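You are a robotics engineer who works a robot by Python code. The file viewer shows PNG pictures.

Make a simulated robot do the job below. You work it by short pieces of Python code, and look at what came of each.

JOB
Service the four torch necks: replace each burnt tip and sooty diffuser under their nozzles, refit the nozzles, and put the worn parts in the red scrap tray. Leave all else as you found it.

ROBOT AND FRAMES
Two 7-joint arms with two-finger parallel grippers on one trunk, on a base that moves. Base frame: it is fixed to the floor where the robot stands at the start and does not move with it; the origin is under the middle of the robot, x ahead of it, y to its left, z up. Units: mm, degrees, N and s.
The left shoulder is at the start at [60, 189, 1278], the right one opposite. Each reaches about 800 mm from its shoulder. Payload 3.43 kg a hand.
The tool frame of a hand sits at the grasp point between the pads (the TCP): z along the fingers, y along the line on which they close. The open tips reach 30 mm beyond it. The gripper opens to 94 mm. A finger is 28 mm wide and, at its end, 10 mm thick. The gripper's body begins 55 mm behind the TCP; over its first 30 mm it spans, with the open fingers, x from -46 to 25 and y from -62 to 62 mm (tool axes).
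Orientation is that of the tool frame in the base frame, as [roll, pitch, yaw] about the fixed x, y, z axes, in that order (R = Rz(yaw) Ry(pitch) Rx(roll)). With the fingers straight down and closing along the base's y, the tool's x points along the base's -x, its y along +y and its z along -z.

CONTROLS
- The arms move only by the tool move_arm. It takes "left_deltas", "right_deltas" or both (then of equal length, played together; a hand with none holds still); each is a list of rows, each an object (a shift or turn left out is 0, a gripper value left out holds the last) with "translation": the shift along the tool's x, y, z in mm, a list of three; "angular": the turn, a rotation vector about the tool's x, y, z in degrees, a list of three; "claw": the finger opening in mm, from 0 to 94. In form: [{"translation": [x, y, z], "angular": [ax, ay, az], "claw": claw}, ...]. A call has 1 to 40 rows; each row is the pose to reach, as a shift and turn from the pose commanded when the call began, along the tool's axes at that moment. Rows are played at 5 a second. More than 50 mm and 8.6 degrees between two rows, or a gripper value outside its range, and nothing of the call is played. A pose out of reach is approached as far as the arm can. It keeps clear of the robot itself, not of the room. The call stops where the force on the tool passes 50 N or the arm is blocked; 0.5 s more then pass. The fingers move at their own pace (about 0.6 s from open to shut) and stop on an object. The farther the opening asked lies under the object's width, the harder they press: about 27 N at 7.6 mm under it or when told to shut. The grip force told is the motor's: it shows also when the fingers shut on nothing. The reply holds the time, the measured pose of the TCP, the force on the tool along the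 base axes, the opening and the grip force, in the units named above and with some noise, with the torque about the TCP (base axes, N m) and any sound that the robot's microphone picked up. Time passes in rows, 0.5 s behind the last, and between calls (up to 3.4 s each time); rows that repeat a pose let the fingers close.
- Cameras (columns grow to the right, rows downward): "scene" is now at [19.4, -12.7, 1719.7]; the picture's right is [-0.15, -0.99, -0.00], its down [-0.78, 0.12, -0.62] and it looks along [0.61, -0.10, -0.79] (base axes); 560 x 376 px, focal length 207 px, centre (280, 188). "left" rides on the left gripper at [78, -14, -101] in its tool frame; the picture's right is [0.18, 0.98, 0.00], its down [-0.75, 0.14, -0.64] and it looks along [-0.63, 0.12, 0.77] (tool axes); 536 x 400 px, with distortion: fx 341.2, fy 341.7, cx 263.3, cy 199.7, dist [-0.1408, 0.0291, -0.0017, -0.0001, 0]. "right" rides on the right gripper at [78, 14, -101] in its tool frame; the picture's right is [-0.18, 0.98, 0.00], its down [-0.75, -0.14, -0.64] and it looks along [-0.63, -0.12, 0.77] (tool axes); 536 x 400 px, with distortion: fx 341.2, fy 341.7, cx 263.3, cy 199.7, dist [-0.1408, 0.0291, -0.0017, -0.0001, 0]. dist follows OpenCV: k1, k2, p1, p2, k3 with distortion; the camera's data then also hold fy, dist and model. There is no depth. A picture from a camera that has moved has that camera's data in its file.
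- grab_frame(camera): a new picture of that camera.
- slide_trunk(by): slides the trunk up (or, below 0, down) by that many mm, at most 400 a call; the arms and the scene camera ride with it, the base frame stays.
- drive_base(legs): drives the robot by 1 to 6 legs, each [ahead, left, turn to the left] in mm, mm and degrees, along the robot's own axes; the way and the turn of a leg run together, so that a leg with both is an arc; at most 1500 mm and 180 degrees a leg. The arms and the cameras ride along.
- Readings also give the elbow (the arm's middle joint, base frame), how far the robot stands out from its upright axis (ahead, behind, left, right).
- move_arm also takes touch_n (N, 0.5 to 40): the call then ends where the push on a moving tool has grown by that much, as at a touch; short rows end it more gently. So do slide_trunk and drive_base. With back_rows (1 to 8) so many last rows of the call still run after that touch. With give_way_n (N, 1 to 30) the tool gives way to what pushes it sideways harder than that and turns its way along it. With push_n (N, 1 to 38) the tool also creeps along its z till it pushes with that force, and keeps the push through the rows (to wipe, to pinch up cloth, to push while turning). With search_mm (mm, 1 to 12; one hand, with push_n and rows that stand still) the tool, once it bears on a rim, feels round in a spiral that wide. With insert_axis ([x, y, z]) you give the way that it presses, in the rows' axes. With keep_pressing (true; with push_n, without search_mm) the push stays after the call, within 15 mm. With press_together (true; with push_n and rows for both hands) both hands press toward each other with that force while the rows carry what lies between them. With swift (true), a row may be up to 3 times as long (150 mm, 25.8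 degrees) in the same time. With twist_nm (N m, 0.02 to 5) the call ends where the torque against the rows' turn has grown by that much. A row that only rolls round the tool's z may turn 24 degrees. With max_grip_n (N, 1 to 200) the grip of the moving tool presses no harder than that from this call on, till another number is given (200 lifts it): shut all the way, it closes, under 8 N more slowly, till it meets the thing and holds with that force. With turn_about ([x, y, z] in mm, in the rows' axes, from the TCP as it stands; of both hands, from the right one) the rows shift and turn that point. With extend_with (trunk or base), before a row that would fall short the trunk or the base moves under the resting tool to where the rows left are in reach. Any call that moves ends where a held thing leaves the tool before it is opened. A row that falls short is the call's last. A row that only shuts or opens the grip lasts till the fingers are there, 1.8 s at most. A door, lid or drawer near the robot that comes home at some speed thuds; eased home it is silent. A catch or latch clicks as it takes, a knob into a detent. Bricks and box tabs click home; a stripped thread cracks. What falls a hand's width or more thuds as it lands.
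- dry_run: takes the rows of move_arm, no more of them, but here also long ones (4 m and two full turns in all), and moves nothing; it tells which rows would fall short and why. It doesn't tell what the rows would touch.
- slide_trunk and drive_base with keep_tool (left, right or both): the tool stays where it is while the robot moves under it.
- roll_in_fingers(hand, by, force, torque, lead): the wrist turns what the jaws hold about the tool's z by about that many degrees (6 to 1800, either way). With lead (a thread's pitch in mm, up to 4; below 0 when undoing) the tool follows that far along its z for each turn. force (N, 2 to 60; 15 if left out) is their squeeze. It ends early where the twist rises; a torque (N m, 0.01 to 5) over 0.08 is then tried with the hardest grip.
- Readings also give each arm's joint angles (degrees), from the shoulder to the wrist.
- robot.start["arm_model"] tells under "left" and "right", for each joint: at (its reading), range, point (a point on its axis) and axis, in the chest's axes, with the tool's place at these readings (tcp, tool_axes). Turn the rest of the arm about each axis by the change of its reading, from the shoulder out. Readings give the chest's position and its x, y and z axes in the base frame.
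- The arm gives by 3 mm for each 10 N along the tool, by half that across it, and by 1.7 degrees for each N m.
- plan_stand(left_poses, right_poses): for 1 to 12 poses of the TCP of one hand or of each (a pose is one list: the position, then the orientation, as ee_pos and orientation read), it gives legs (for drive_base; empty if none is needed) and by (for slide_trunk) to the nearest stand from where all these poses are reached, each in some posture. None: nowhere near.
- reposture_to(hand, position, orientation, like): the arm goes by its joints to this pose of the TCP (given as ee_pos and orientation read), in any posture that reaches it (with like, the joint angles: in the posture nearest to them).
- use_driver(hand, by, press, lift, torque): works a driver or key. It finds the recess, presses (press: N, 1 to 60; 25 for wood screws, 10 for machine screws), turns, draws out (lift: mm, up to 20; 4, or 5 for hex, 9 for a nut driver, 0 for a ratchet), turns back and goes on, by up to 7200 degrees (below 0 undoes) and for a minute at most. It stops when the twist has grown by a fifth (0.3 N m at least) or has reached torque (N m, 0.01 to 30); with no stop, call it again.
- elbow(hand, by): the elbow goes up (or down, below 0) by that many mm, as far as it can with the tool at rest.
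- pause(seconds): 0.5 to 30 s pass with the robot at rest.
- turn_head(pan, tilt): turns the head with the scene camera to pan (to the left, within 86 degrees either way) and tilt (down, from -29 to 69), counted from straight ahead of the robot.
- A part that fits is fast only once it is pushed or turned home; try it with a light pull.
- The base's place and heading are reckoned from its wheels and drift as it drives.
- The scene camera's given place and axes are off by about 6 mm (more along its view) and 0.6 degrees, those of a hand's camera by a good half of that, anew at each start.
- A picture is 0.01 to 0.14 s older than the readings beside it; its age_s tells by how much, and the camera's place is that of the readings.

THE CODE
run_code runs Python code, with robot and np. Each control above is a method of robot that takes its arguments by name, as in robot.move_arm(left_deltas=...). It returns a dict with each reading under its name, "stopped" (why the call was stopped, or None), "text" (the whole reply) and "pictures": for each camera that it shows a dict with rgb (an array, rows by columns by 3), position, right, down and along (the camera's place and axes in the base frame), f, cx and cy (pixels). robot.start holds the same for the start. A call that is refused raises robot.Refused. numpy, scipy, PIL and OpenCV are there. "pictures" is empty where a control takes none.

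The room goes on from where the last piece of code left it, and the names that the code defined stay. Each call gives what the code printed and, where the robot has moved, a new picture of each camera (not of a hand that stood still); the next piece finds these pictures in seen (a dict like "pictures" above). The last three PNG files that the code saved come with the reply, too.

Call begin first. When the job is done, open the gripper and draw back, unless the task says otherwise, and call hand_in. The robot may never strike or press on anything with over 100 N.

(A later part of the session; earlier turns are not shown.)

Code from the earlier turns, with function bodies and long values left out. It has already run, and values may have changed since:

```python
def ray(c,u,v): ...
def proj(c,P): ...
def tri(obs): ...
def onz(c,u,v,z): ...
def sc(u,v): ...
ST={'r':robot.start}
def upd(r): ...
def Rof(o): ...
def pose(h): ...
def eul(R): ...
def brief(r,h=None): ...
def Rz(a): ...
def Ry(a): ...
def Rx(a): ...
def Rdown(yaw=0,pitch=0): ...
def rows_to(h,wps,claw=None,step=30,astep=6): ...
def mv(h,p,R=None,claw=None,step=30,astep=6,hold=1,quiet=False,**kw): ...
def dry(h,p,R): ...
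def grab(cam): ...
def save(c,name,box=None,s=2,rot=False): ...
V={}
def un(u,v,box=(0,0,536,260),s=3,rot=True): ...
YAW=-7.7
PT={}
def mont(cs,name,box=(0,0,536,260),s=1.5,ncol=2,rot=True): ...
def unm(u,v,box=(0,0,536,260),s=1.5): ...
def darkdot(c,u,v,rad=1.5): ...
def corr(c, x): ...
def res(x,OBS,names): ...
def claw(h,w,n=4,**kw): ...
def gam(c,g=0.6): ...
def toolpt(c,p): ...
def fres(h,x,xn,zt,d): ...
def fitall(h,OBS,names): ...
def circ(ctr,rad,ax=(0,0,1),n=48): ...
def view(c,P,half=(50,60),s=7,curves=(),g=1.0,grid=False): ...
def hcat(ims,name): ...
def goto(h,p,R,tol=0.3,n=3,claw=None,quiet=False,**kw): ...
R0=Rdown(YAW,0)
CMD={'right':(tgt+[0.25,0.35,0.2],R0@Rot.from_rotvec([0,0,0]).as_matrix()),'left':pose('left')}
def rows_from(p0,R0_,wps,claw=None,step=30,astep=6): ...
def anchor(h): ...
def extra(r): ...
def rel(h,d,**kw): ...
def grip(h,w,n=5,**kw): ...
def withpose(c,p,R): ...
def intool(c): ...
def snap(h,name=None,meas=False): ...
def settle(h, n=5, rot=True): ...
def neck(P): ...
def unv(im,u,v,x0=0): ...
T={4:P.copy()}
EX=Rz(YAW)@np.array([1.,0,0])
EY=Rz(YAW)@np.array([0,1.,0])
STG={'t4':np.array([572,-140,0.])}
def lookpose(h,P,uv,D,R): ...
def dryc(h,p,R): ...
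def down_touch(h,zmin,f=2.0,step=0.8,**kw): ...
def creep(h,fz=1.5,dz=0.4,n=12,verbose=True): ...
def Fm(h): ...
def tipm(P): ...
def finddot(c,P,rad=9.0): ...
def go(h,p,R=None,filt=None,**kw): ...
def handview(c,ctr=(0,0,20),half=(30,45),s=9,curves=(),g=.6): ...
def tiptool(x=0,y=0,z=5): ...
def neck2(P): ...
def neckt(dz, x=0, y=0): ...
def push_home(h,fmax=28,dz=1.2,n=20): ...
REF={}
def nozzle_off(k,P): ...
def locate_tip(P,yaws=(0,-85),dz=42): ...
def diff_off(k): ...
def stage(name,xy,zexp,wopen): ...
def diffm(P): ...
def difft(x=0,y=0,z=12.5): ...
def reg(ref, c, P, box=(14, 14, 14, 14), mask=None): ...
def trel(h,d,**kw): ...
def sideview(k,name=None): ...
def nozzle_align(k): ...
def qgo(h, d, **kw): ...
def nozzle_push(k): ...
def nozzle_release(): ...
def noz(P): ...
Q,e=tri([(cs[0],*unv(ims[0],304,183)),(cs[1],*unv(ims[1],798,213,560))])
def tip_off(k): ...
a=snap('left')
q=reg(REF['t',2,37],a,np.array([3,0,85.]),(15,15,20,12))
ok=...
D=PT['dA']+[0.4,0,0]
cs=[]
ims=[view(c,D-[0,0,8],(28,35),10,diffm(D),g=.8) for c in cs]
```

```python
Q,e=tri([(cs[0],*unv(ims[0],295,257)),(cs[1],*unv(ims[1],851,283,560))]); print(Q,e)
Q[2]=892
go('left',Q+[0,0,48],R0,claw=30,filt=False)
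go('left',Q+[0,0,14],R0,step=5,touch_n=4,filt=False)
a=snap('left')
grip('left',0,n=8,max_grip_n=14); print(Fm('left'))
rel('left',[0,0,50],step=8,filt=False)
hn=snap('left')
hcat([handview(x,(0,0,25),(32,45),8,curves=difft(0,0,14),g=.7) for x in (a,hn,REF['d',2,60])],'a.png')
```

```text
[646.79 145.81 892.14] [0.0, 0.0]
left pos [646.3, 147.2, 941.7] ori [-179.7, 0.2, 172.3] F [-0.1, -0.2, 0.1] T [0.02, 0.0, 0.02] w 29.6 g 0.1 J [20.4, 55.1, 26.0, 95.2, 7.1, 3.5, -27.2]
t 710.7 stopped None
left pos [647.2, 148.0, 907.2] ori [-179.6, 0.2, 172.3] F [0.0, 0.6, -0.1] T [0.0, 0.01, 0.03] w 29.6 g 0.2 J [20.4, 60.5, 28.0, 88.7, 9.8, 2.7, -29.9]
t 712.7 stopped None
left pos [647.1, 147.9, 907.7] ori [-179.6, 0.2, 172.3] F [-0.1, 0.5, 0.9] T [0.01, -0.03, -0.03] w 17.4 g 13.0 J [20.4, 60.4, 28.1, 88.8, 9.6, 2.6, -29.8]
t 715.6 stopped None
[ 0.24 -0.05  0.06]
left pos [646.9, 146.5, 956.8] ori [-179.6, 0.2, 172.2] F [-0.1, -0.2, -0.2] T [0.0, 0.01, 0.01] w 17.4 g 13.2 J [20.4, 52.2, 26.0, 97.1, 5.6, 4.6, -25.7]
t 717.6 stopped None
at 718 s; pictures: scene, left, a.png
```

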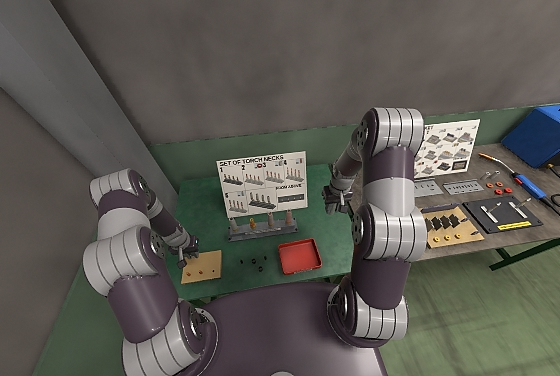

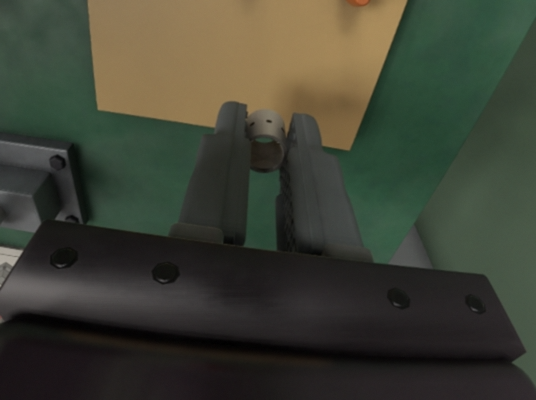

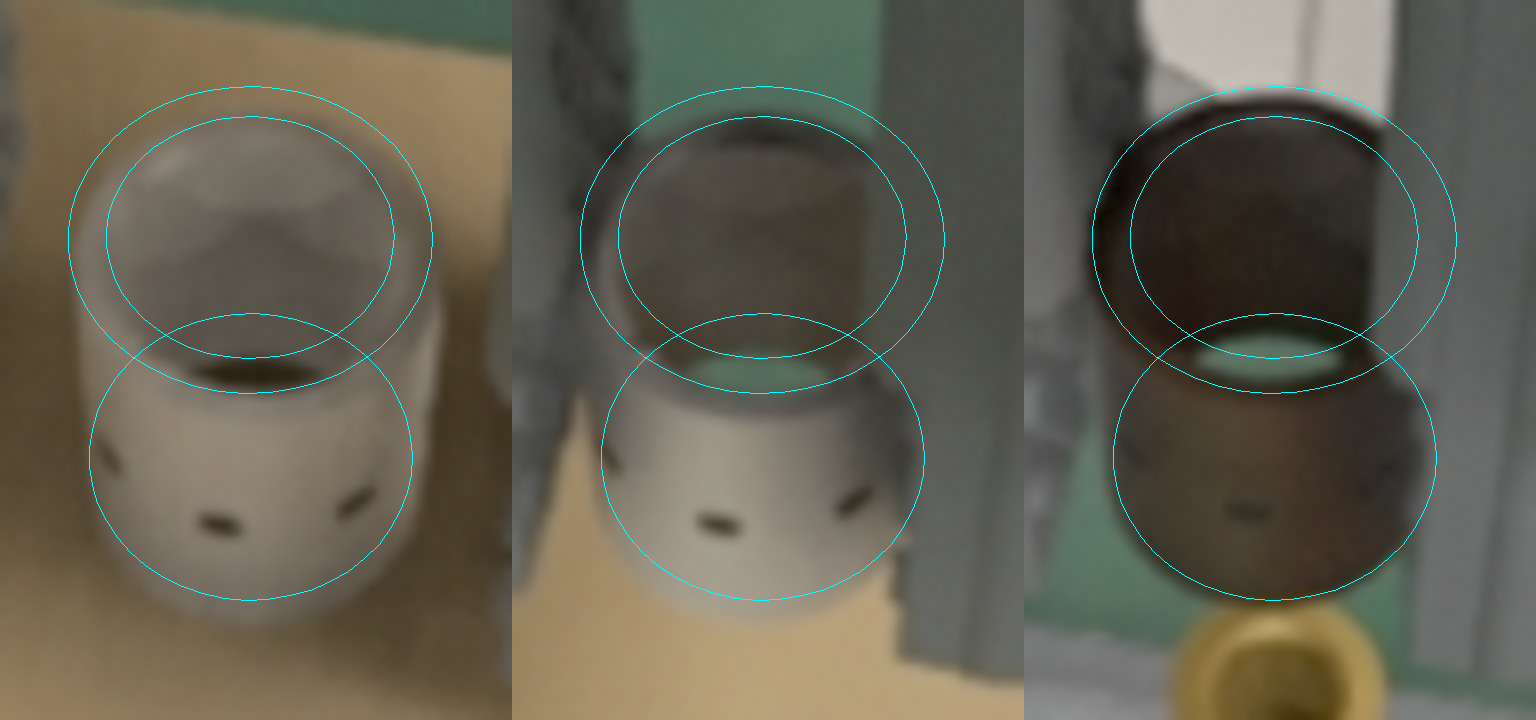

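```python
go('left',[610,70,1105],R0)
go('left',T[2]+[-10,0,62],R0)
settle('left',4)
go('left',T[2]+[0,0,41],R0,filt=False)
a=snap('left'); q=reg(REF['d',2,60],a,np.array([3,0,88.]),(15,15,16,12))
assert np.linalg.norm(q)<4
trel('left',q+[-0.6,-0.6,0],quiet=True)
p=CMD['left'][0].copy(); p[2]=T[2][2]+12
go('left',p,None,step=2,touch_n=2.5,filt=False)
a=snap('left')
q=reg(REF['d',2,31],a,np.array([3,0,68.]),(16,16,14,8))
hcat([handview(x,(0,0,35),(32,55),9,g=.7,curves=difft(0.6,0,14.5) if x is a else difft(0,0,14)) for x in (a,REF['d',2,31])],'a.png')
```

```text
left pos [610.0, 73.4, 1105.2] ori [-179.6, 0.2, 172.3] F [-0.1, 0.1, -0.7] T [0.01, 0.01, -0.01] w 17.4 g 13.6 J [8.1, 23.5, 22.2, 120.3, 1.7, 13.8, -9.5]
t 720.0 stopped None
left pos [683.9, -120.0, 1107.1] ori [-179.6, 0.2, 172.3] F [0.2, 0.9, -0.1] T [0.01, -0.02, -0.02] w 17.4 g 12.5 J [-19.2, 39.3, 13.7, 95.3, 0.5, 31.3, 19.1]
t 722.0 stopped None
settle [ 685.   -119.35 1106.05] [-179.58    0.3   172.08] [0.49 0.57 0.55]
left pos [694.1, -119.6, 1082.4] ori [179.8, 0.0, 172.5] F [0.1, 0.6, -0.6] T [0.01, -0.01, 0.01] w 17.4 g 13.2 J [-18.6, 43.7, 14.2, 91.4, 0.0, 30.7, 19.2]
t 727.2 stopped None
reg px [-1.   -0.62] score 0.985 tool shift [ 0.25 -0.62  0.  ]
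left pos [696.0, -122.1, 1050.3] ori [179.8, 0.0, 172.5] F [-0.7, -0.2, 1.2] T [-0.01, 0.02, -0.01] w 17.4 g 13.6 J [-18.7, 48.0, 15.4, 88.9, 0.0, 27.8, 19.3]
t 731.9 stopped None
reg px [2.5  0.38] score 0.97 tool shift [0.04 1.31 0.  ]
at 732 s; pictures: scene, left, a.png
```

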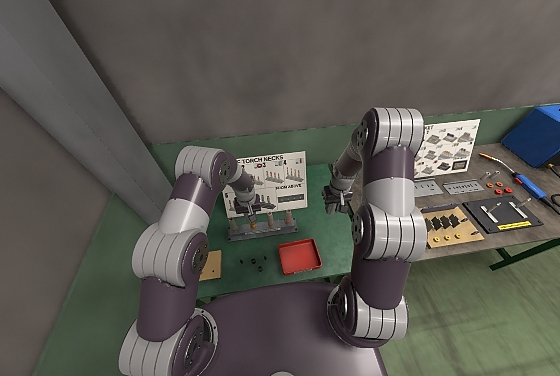

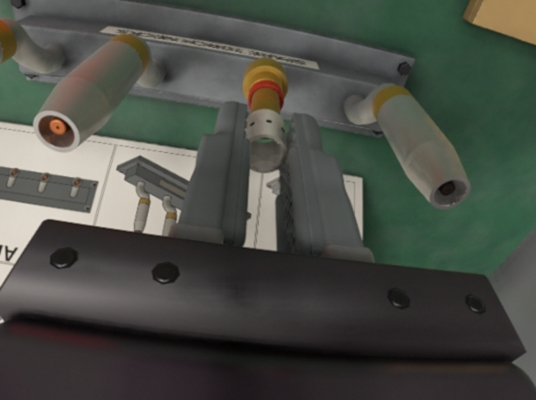

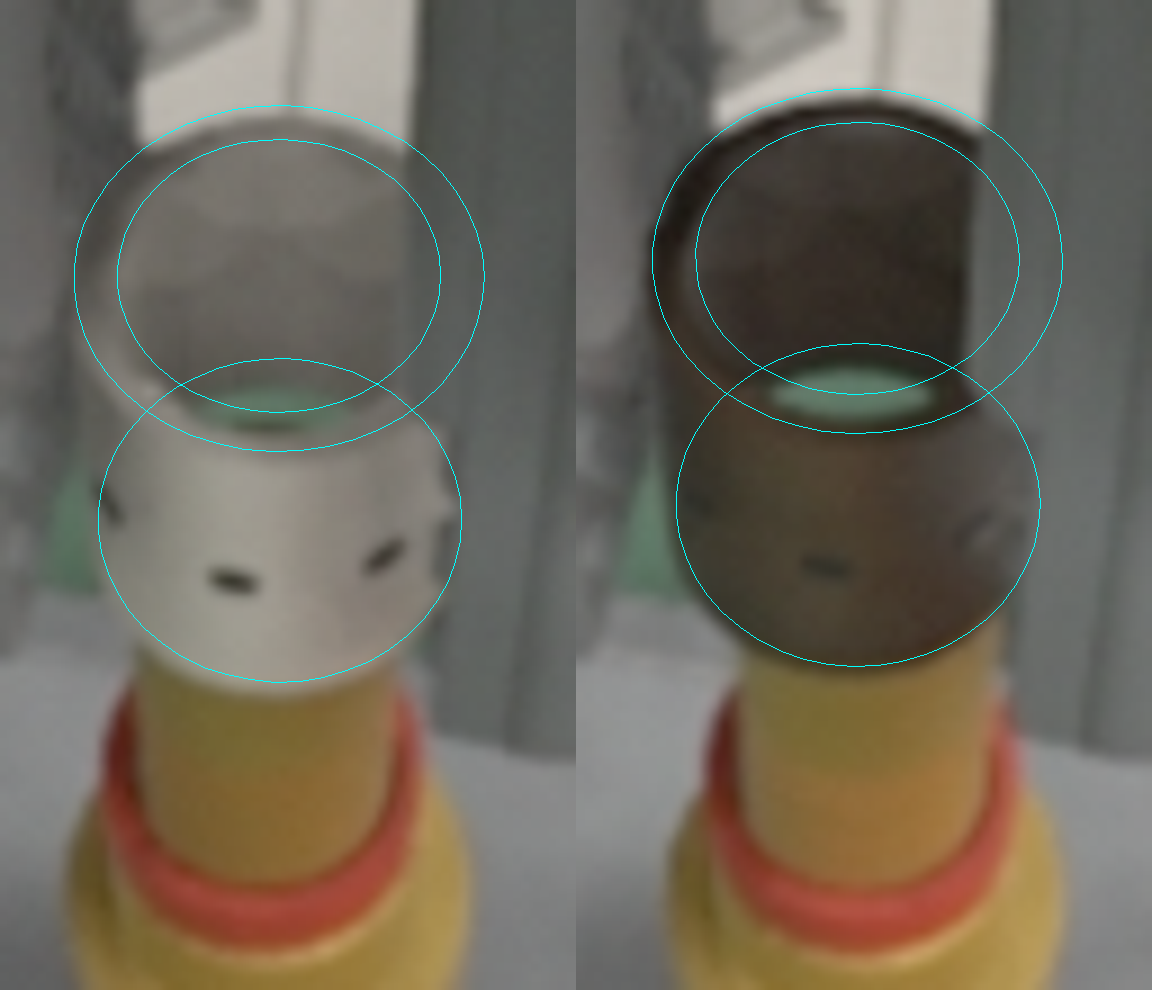

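```python
def guided(h,zrim_lo,zend,f=2.5):
    # lower till touch; on the rim, press lightly and follow the side force
    for attempt in range(3):
        z=CMD[h][0][2]
        r=down_touch(h,max(zend,z-24),f=f,step=0.7)
        if not r['stopped']:
            if CMD[h][0][2]<=zend+0.1: return False
            continue
        if CMD[h][0][2]<zrim_lo: return True
        z0=CMD[h][0][2]
        for i in range(14):
            upd(robot.pause(seconds=0.6)); F=Fm(h); print('  ',CMD[h][0],F)
            if CMD[h][0][2]<z0-2.5 and F[2]<2: break
            d=np.zeros(3)
            if F[2]<2.0: d[2]=-0.45
            n=np.linalg.norm(F[:2])
            if n>0.45: d[:2]=F[:2]/n*0.25
            if not d.any(): print('flat contact'); return False
            qgo(h,d,hold=3)
        else: return False
    return False
trel('left',[-0.8,0.4,0],quiet=True,hold=3)
ok=guided('left',1026,1016); print(ok,CMD['left'][0])
b=snap('left'); print(Fm('left'))
hcat([handview(x,(0,0,30),(30,55),9,g=.7) for x in (b,REF['d',2,0])],'a.png')
```

```text
left pos [697.0, -119.8, 1051.8] ori [179.8, 0.0, 172.5] F [0.4, 0.2, -0.1] T [-0.01, -0.03, 0.01] w 17.4 g 13.0 J [-18.6, 48.0, 15.3, 88.8, 0.0, 27.9, 19.1]
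t 734.4 stopped stopped in row 3 (left hand): the force on the tool changed by as much as was asked; the commanded pose now lies on the row's line, as far along as the tool got
  >> ["stopped in row 3 (left hand): the force on the tool changed by as much as was asked; the commanded pose now lies on the row's line, as far along as the tool got"]
   [ 696.3  -120.86 1051.8 ] [-0.26 -0.16  0.07]
   [ 696.3  -120.86 1051.35] [-0.15  0.83  2.51]
   [ 696.26 -120.61 1051.35] [ 0.1  -0.29  0.1 ]
   [ 696.26 -120.61 1050.9 ] [0.38 0.26 0.14]
   [ 696.46 -120.47 1050.45] [-1.01 -0.13  2.78]
   [ 696.22 -120.5  1050.45] [-0.64 -0.08  2.35]
   [ 695.97 -120.54 1050.45] [-0.47 -0.21  2.79]
   [ 695.74 -120.64 1050.45] [-0.22 -0.6   2.65]
   [ 695.65 -120.87 1050.45] [-0.13 -0.13  2.78]
flat contact
False [ 695.65 -120.87 1050.45]
[-0.33 -0.71  2.89]
at 748 s; pictures: scene, a.png
```

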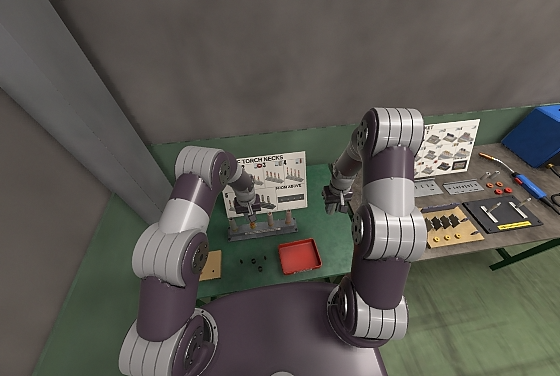

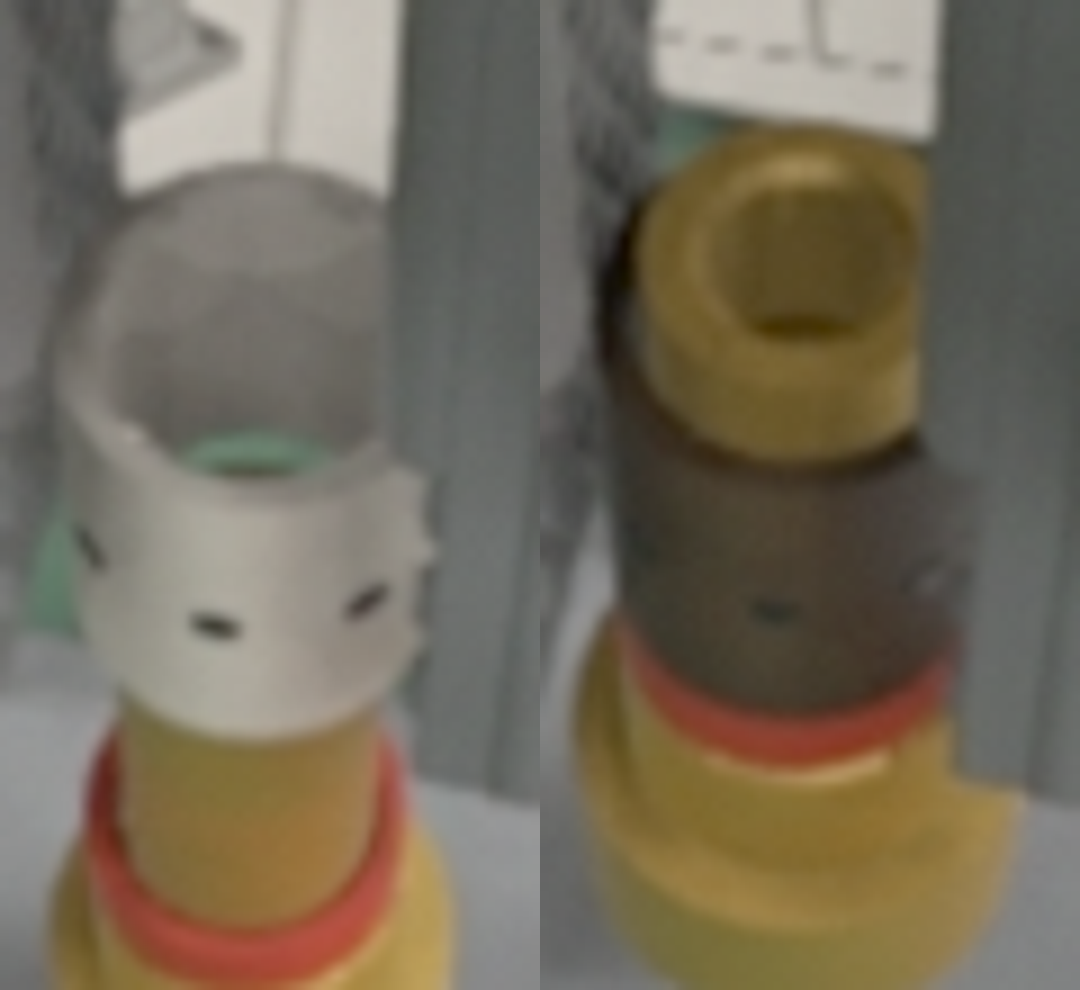

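```python
for i in range(4):
    qgo('left',R0@np.array([0.2,0.25,0]),hold=4); F=Fm('left'); print(CMD['left'][0],F,ST['r']['left_wrist_torque'])
    if F[2]<0.9: break
b=snap('left'); print(Fm('left'))
hcat([handview(x,(0,0,38),(30,55),9,g=.7) for x in (b,)],'a.png')
```

```text
[ 695.49 -120.6  1050.45] [-0.23  0.    2.56] [-0.01, 0.07, -0.01]
[ 695.32 -120.32 1050.45] [-0.39 -0.06  2.65] [0.01, 0.06, -0.02]
[ 695.16 -120.05 1050.45] [-0.45 -0.19 -0.21] [0.01, 0.0, 0.0]
[-0.44  0.   -0.17]
at 751 s; pictures: scene, a.png
```

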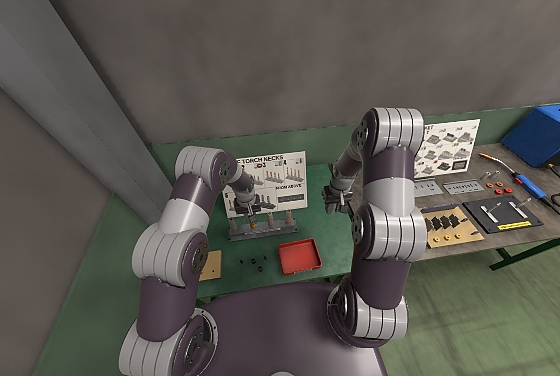

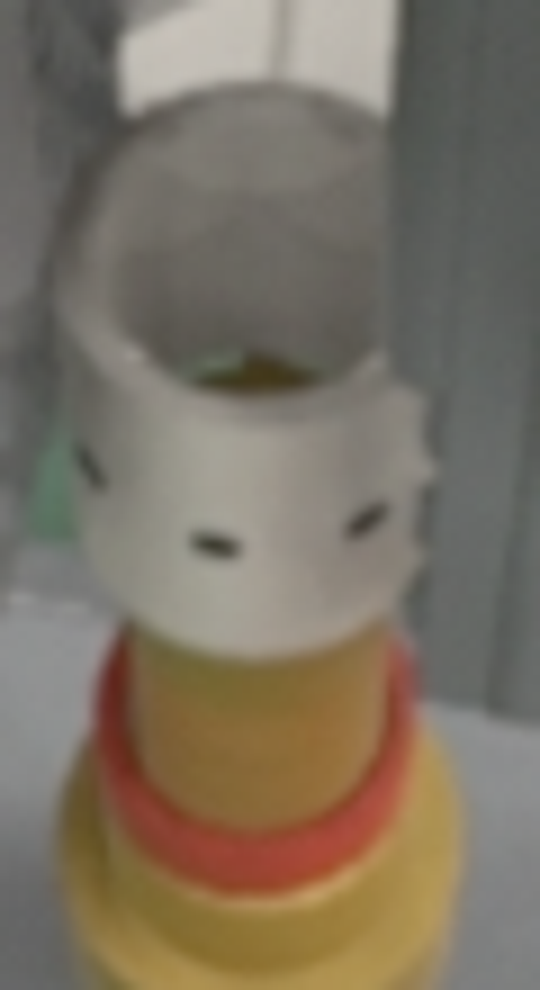

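```python
qgo('left',[-0.2,0,0])
ok=guided('left',1028,1017); print(ok,CMD['left'][0])
b=snap('left'); print(Fm('left'))
hcat([handview(x,(0,0,30),(30,55),9,g=.7) for x in (b,REF['d',2,0])],'a.png')
if ok:
    creep('left',fz=3,dz=0.4,n=6)
    grip('left',23,n=4); grip('left',34,n=2)
    p=CMD['left'][0].copy(); p[2]=T[2][2]+42
    go('left',p,None,step=8,filt=False,touch_n=5)
    REF['bare',2]=snap('left')
    go('left',[620,-60,1110],R0)
    go('left',[580,100,1100],R0)
    D=PT['tB'].copy(); D[2]=897
    go('left',D+[0,0,60],R0,claw=30)
    settle('left',3)
    Q,cs=locate_tip(D,yaws=(-80,0))
    hcat([view(c,Q-[0,0,12],(25,35),10,tipm(Q)+[Q[None]],g=.7) for c in cs]+[view(REF['bare',2],T[2]-[0,0,45],(25,35),10,g=.7)],'b.png')
```

```text
left pos [695.6, -119.3, 1026.1] ori [179.9, 0.0, 172.5] F [-1.6, -1.0, 1.3] T [-0.04, 0.01, -0.01] w 17.4 g 13.2 J [-18.6, 51.3, 16.3, 86.9, 0.1, 25.4, 19.1]
t 759.7 stopped None
left pos [694.9, -120.0, 1025.0] ori [179.9, 0.0, 172.5] F [-0.6, 0.0, -0.4] T [-0.03, 0.01, 0.01] w 17.4 g 13.1 J [-18.6, 51.4, 16.4, 86.9, 0.1, 25.3, 19.1]
t 761.1 stopped stopped in row 5 (left hand): the force on the tool changed by as much as was asked; the commanded pose now lies on the row's line, as far along as the tool got
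  >> ["stopped in row 5 (left hand): the force on the tool changed by as much as was asked; the commanded pose now lies on the row's line, as far along as the tool got"]
True [ 694.96 -120.05 1025.  ]
[-0.48 -1.12  0.41]
1024.6 [694.9, -120.0, 1025.0] [-1.1 -0.3  0.7] [-0.04, 0.02, -0.03]
1024.2 [694.9, -120.0, 1024.9] [-0.8 -1.1  2.6] [-0.01, 0.04, -0.01]
1023.8 [694.9, -120.0, 1024.8] [-1.6 -0.6  5. ] [-0.02, 0.02, 0.03]
left pos [695.3, -119.7, 1025.1] ori [179.8, -0.1, 172.5] F [-1.0, 0.0, 0.1] T [-0.01, -0.03, 0.0] w 22.8 g 0.0 J [-18.6, 51.4, 16.4, 86.8, 0.0, 25.5, 19.1]
t 766.5 stopped None
left pos [694.7, -120.2, 1023.9] ori [179.9, -0.2, 172.5] F [-0.9, 0.1, 0.5] T [0.0, -0.03, 0.0] w 33.8 g 0.1 J [-18.7, 51.6, 16.3, 86.6, -0.1, 25.6, 19.3]
t 767.3 stopped None
left pos [695.7, -119.5, 1081.9] ori [179.9, -0.2, 172.5] F [0.7, 0.7, 0.2] T [0.0, -0.04, 0.01] w 33.8 g 0.0 J [-18.6, 43.6, 14.8, 90.8, -0.1, 31.0, 19.2]
t 770.2 stopped None
left pos [621.8, -57.8, 1109.0] ori [179.9, -0.2, 172.5] F [0.0, 0.1, -0.1] T [-0.01, 0.0, 0.02] w 33.8 g 0.0 J [-15.1, 26.6, 21.5, 111.5, -0.1, 20.6, 15.7]
t 772.2 stopped None
left pos [578.4, 98.9, 1103.0] ori [179.9, -0.2, 172.6] F [0.0, 0.0, 0.4] T [-0.04, 0.01, -0.01] w 33.8 g 0.1 J [13.3, 18.9, 27.5, 123.7, -0.4, 10.1, -12.3]
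t 774.1 stopped None
left pos [586.6, 134.9, 954.7] ori [-179.9, -0.1, 172.6] F [0.0, 0.7, 0.3] T [0.01, -0.01, 0.0] w 29.7 g 0.1 J [20.5, 47.1, 34.7, 104.4, -0.8, -6.1, -19.2]
t 776.5 stopped None
settle [585.4  135.8  954.33] [-179.9    -0.17  172.4 ] [0.08 0.16 0.17]
tip [586.51 136.11 894.98] [0.1, 0.1]
at 785 s; pictures: scene, left, a.png, b.png
```

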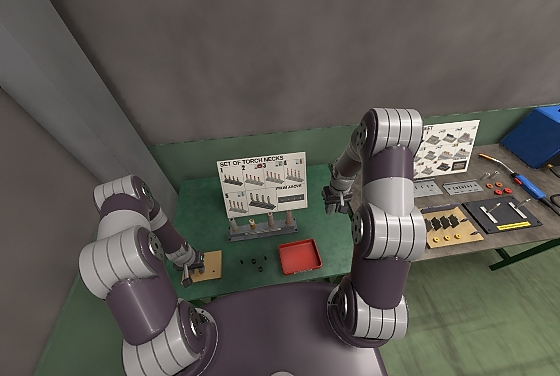

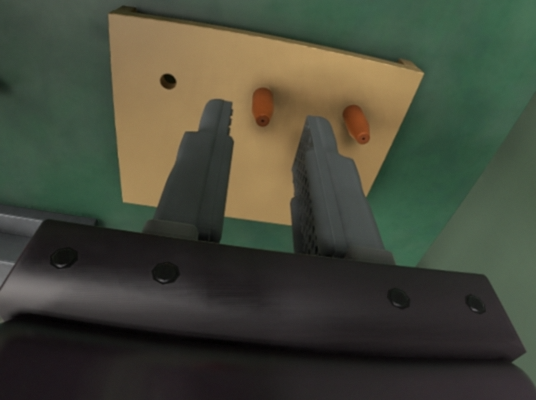

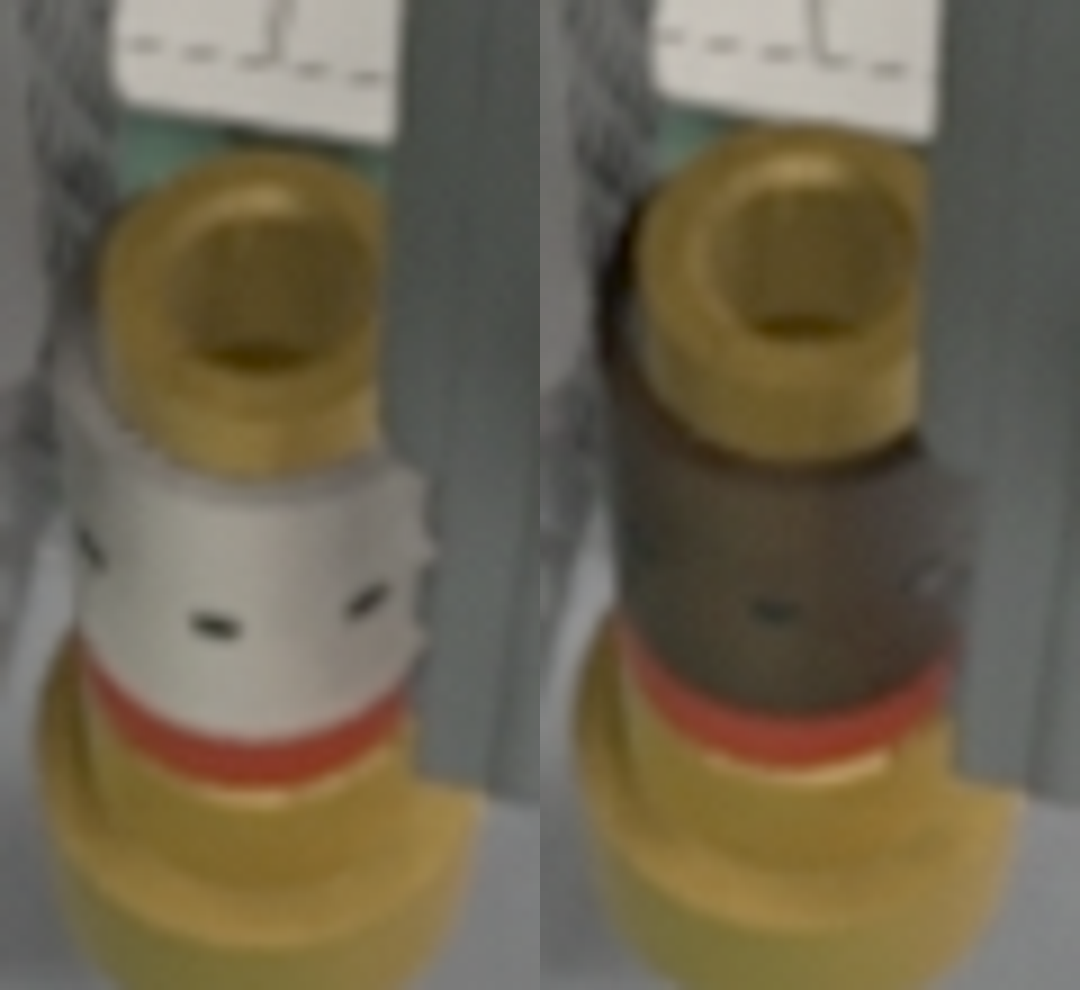

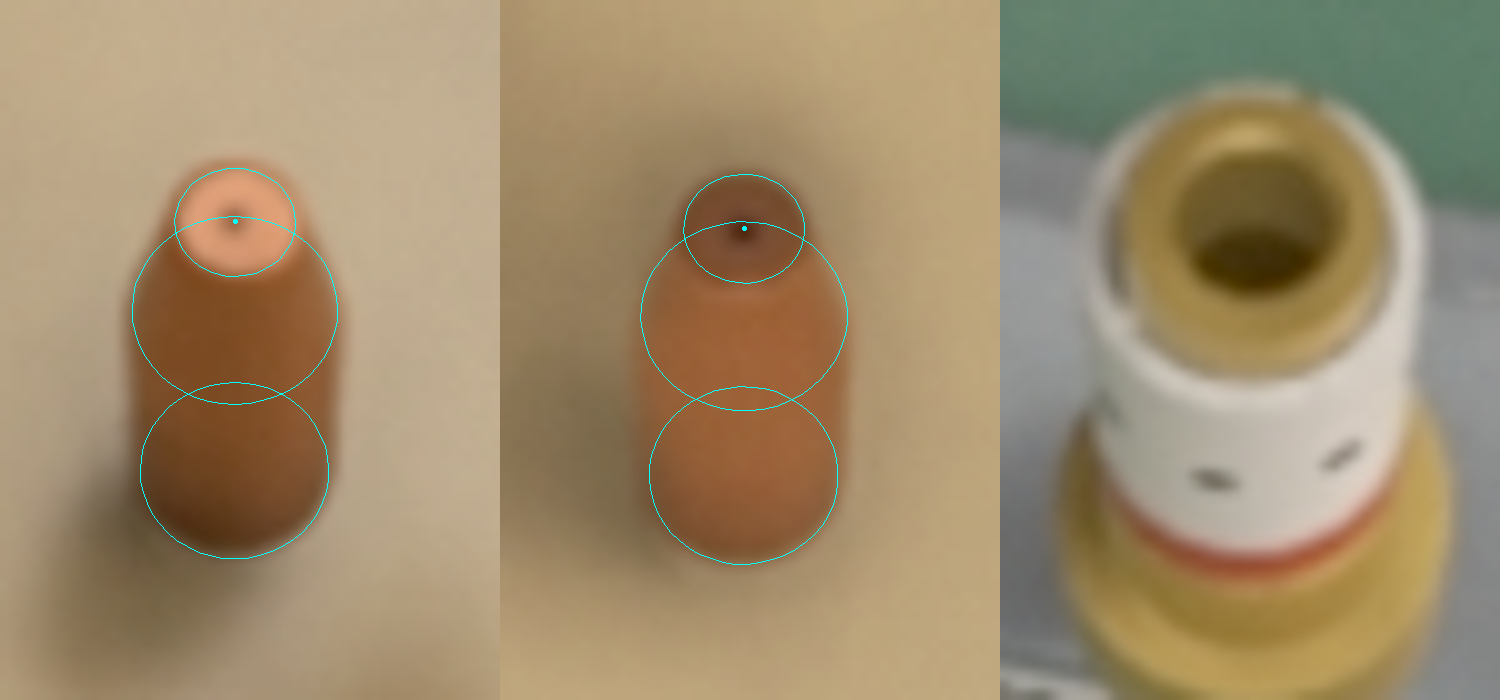

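```python
def tip_pick(Q):
    h='left'
    go(h,Q+[0,0,42],R0,claw=24,quiet=True,filt=False)
    r=go(h,Q+[0,0,5.5],R0,step=5,touch_n=4,filt=False)
    if r['stopped']: return None
    grip(h,0,n=8,max_grip_n=25); print(Fm(h))
    if not 7<ST['r'][h+'_width']<11.5: return None
    r=rel(h,[0,0,20],step=2,touch_n=5,filt=False)
    if r['stopped']: return None
    rel(h,[0,0,30],filt=False,quiet=True)
    return snap(h)
def over_socket(k):
    go('left',[585,60,1105],R0,quiet=True)
    go('left',T[k]+[-10,0,62],R0,quiet=True)
    settle('left',4)
    cs=[]
    for yw in (-85,0):
        go('left',T[k]+[0,0,42],Rdown(YAW+yw,0),astep=8,filt=False,quiet=True); cs.append(snap('left'))
    ims=[view(x,T[k]-[0,0,35],(24,34),12,neck2(T[k])[:3],g=.7) for x in cs]
    return cs,ims
hn=tip_pick(Q)
if hn is not None:
    cs,ims=over_socket(2)
    hcat(ims,'a.png')
    hcat([handview(x,curves=tiptool()) for x in (hn,cs[1],V['H4new'],REF['t',2,37])],'b.png')
```

```text
left pos [587.1, 135.7, 903.0] ori [179.9, -0.1, 172.3] F [0.5, -0.7, 0.5] T [0.03, 0.0, 0.04] w 23.2 g 0.1 J [20.5, 56.4, 36.6, 95.4, 0.7, -8.5, -20.8]
t 788.3 stopped None
left pos [587.1, 135.9, 903.2] ori [179.9, -0.1, 172.3] F [-0.1, -1.2, 0.3] T [0.0, -0.03, 0.0] w 9.3 g 27.0 J [20.6, 56.4, 36.5, 95.4, 0.8, -8.4, -21.0]
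t 790.3 stopped None
[-0.11 -0.01 -0.26]
left pos [586.6, 136.0, 921.4] ori [179.9, -0.1, 172.3] F [-0.1, -0.3, 0.0] T [0.02, -0.01, -0.01] w 9.3 g 26.4 J [20.5, 52.6, 36.5, 98.4, 0.9, -7.7, -21.0]
t 792.9 stopped None
settle [ 686.   -120.35 1103.47] [179.77   0.03 172.15] [0.31 0.32 0.26]
at 809 s; pictures: scene, left, a.png
```

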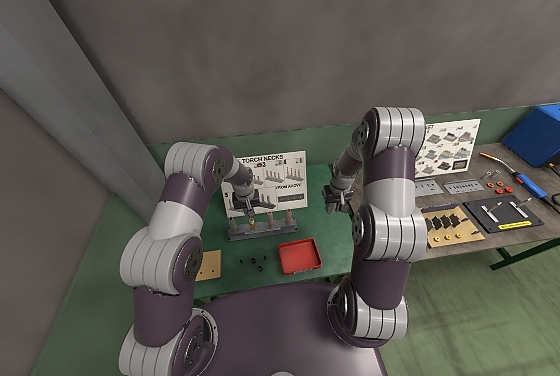

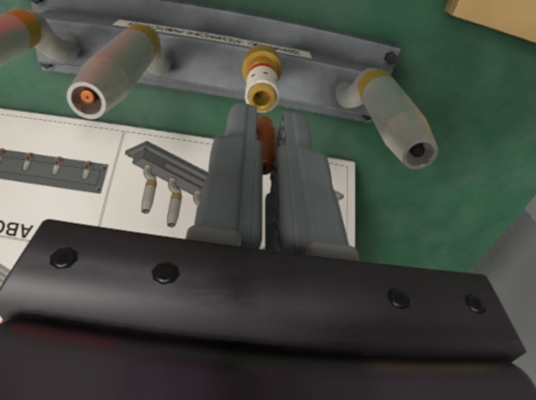

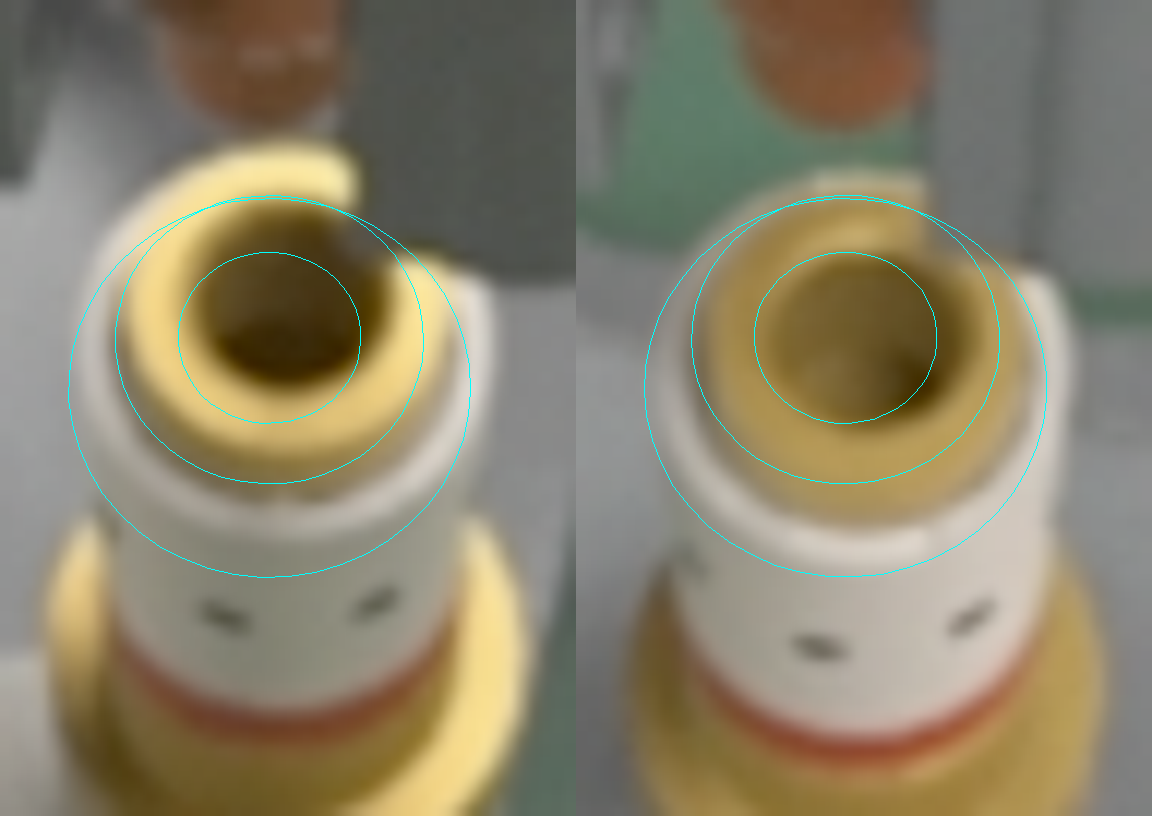

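```python
Hs,e=tri([(cs[0],*unv(ims[0],289,298)),(cs[1],*unv(ims[1],867,337,576))]); print(Hs,e,T[2],CMD['left'][0])
hcat([handview(x,half=(24,45),curves=tiptool()) for x in (hn,cs[1],V['H4new'],REF['t',2,37])],'c.png')
```

```text
[ 694.52 -120.91 1014.34] [0.1, 0.1] [ 695.27 -119.89 1040.4 ] [ 695.27 -119.89 1082.4 ]
at 809 s; pictures: c.png
```

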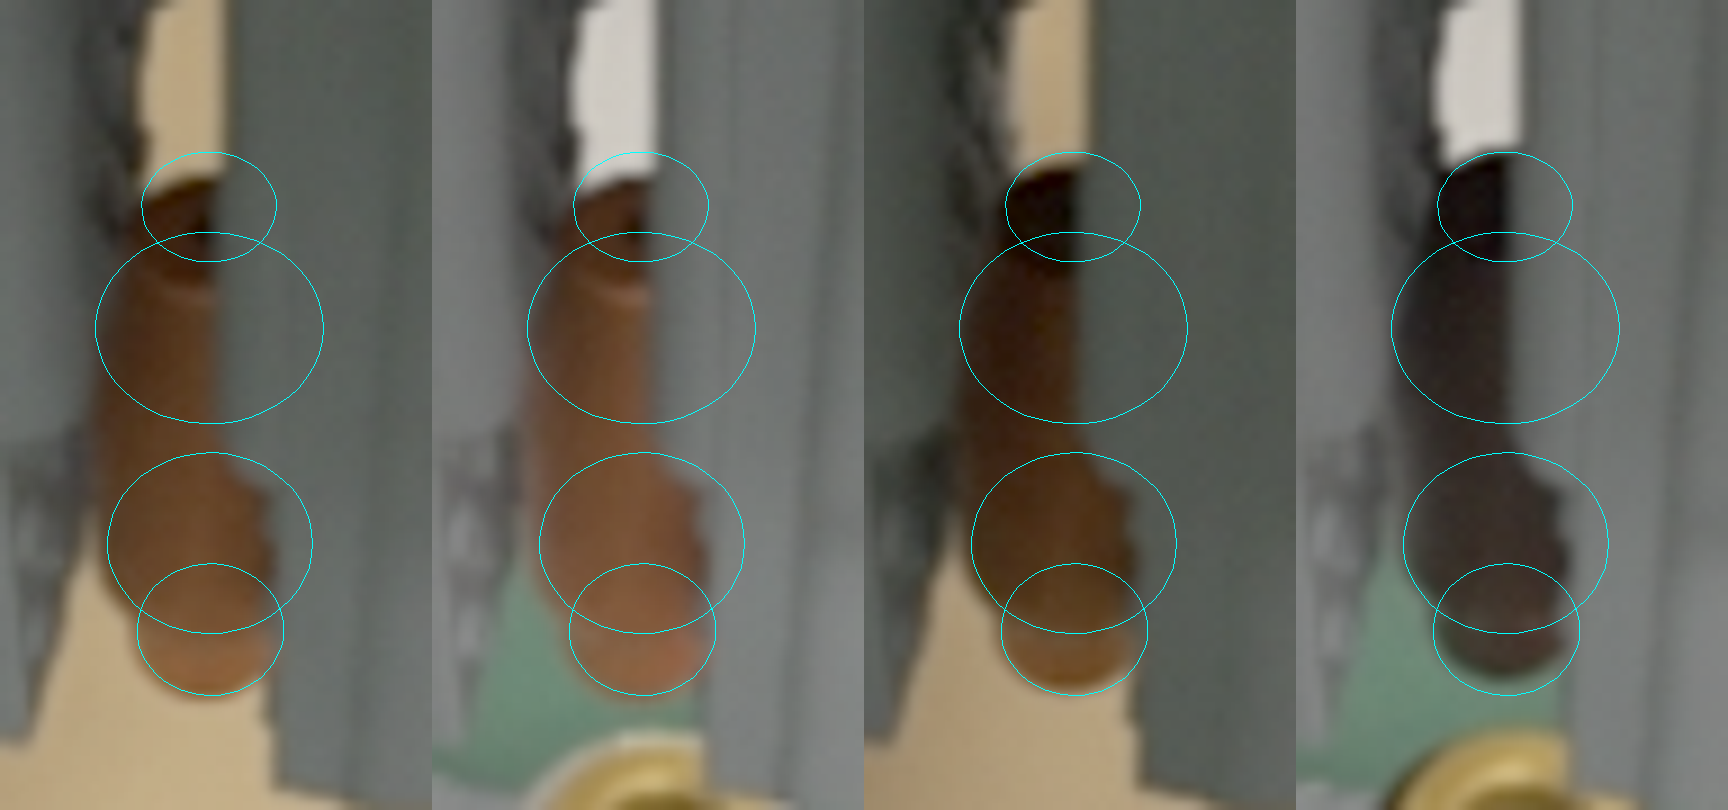

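```python
p=Hs+0.4*EX-0.15*EY
go('left',[p[0],p[1],1082],R0,filt=False,quiet=True)
go('left',[p[0],p[1],1061.5],R0,step=4,touch_n=3,filt=False)
a=snap('left')
r=down_touch('left',1042,f=3.0,step=0.7)
r=upd(robot.pause(seconds=0.6)); print(CMD['left'][0],Fm('left'))
b=snap('left')
hcat([handview(x,(0,0,35),(30,50),8) for x in (a,b,REF['t',2,0])],'a.png')
```

```text
left pos [694.8, -119.5, 1061.2] ori [179.8, -0.1, 172.4] F [0.0, 0.3, 0.5] T [0.01, 0.0, -0.01] w 9.3 g 27.2 J [-18.8, 43.3, 20.3, 86.8, -0.3, 29.7, 19.4]
t 811.2 stopped None
left pos [694.0, -118.9, 1055.4] ori [179.7, -0.1, 172.4] F [-0.5, 0.9, 1.6] T [0.03, -0.03, -0.02] w 9.3 g 27.5 J [-18.9, 44.2, 20.4, 86.1, -0.4, 29.4, 19.6]
t 814.4 stopped stopped in row 11 (left hand): the force on the tool changed by as much as was asked; the commanded pose now lies on the row's line, as far along as the tool got
  >> ["stopped in row 11 (left hand): the force on the tool changed by as much as was asked; the commanded pose now lies on the row's line, as far along as the tool got"]
[ 694.9  -121.11 1055.4 ] [-0.52  1.35  1.41]
at 816 s; pictures: scene, left, a.png
```

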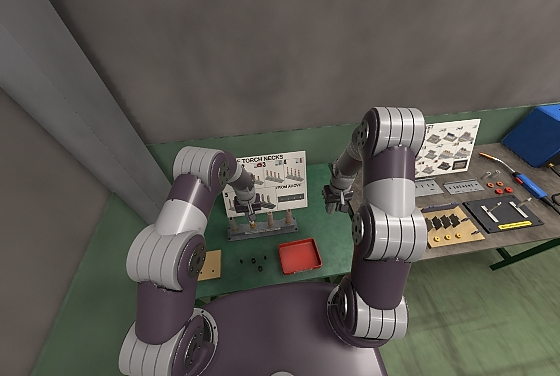

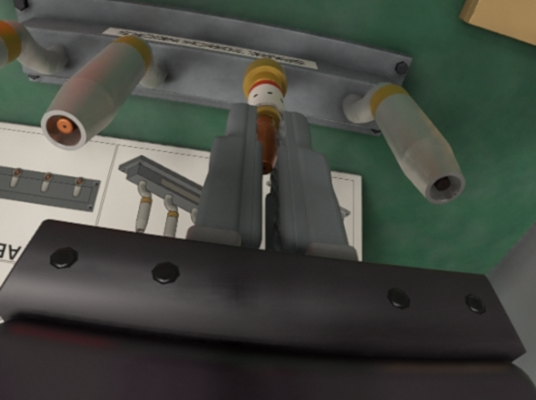

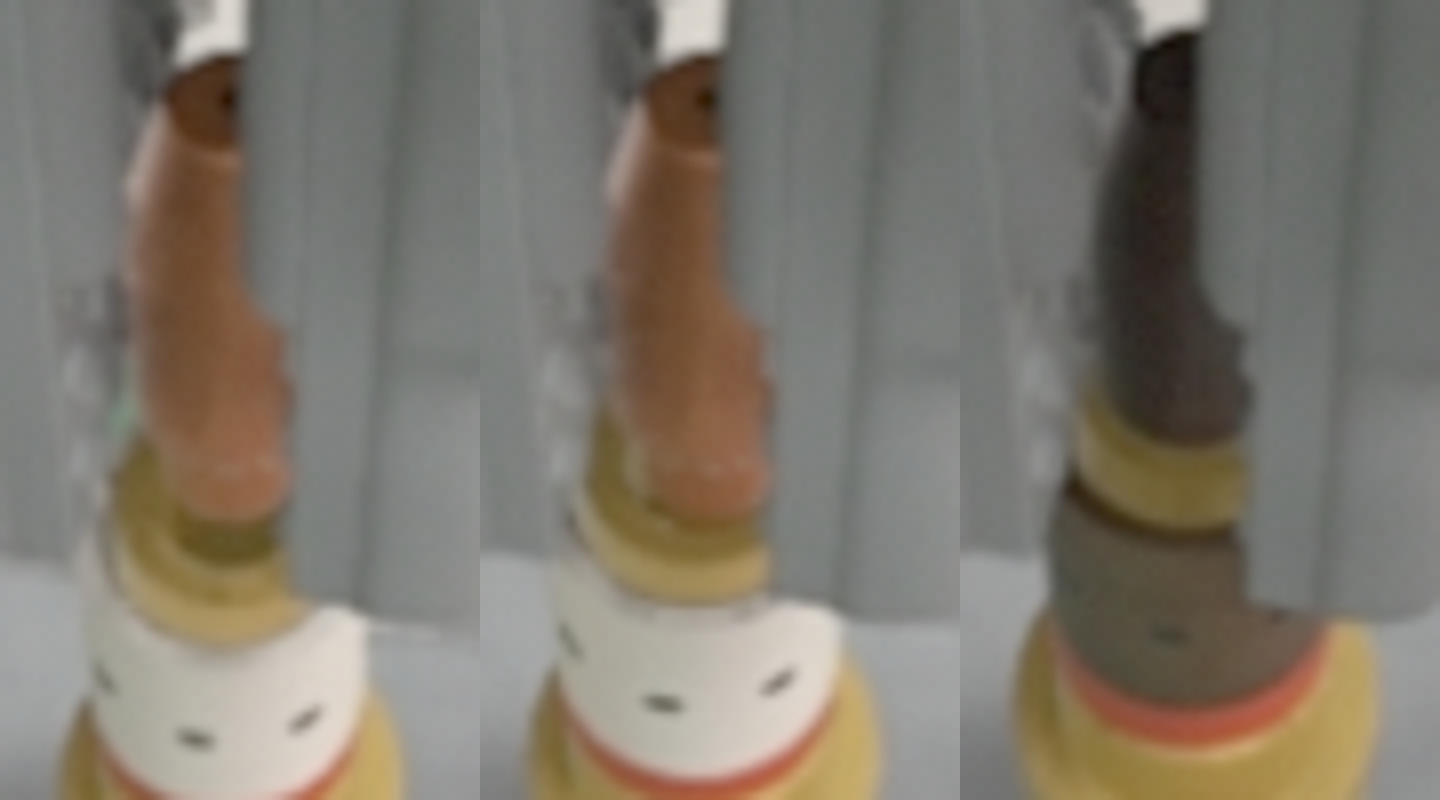

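```python
for i in range(5):
    qgo('left',[-0.1,0.3,0],hold=4); F=Fm('left'); print(CMD['left'][0],F)
    if F[2]<0.6 and F[1]<0.6: break
ok=guided('left',1050.5,1042,f=3); print(ok,CMD['left'][0])
b=snap('left'); print(Fm('left'))
hcat([handview(x,(0,0,35),(30,50),8) for x in (b,REF['t',2,0])],'a.png')
```

```text
[ 694.8  -120.81 1055.4 ] [ 0.07 -0.09 -0.09]
left pos [695.4, -120.3, 1046.8] ori [179.8, -0.2, 172.4] F [0.1, 0.7, -0.1] T [0.0, 0.0, 0.02] w 9.3 g 26.9 J [-18.7, 45.3, 20.8, 85.5, -0.2, 28.5, 19.3]
t 820.2 stopped stopped in row 15 (left hand): the force on the tool changed by as much as was asked; the commanded pose now lies on the row's line, as far along as the tool got
  >> ["stopped in row 15 (left hand): the force on the tool changed by as much as was asked; the commanded pose now lies on the row's line, as far along as the tool got"]
True [ 694.8  -120.81 1046.8 ]
[-0.84  0.36 -0.16]
at 821 s; pictures: scene, left, a.png
```

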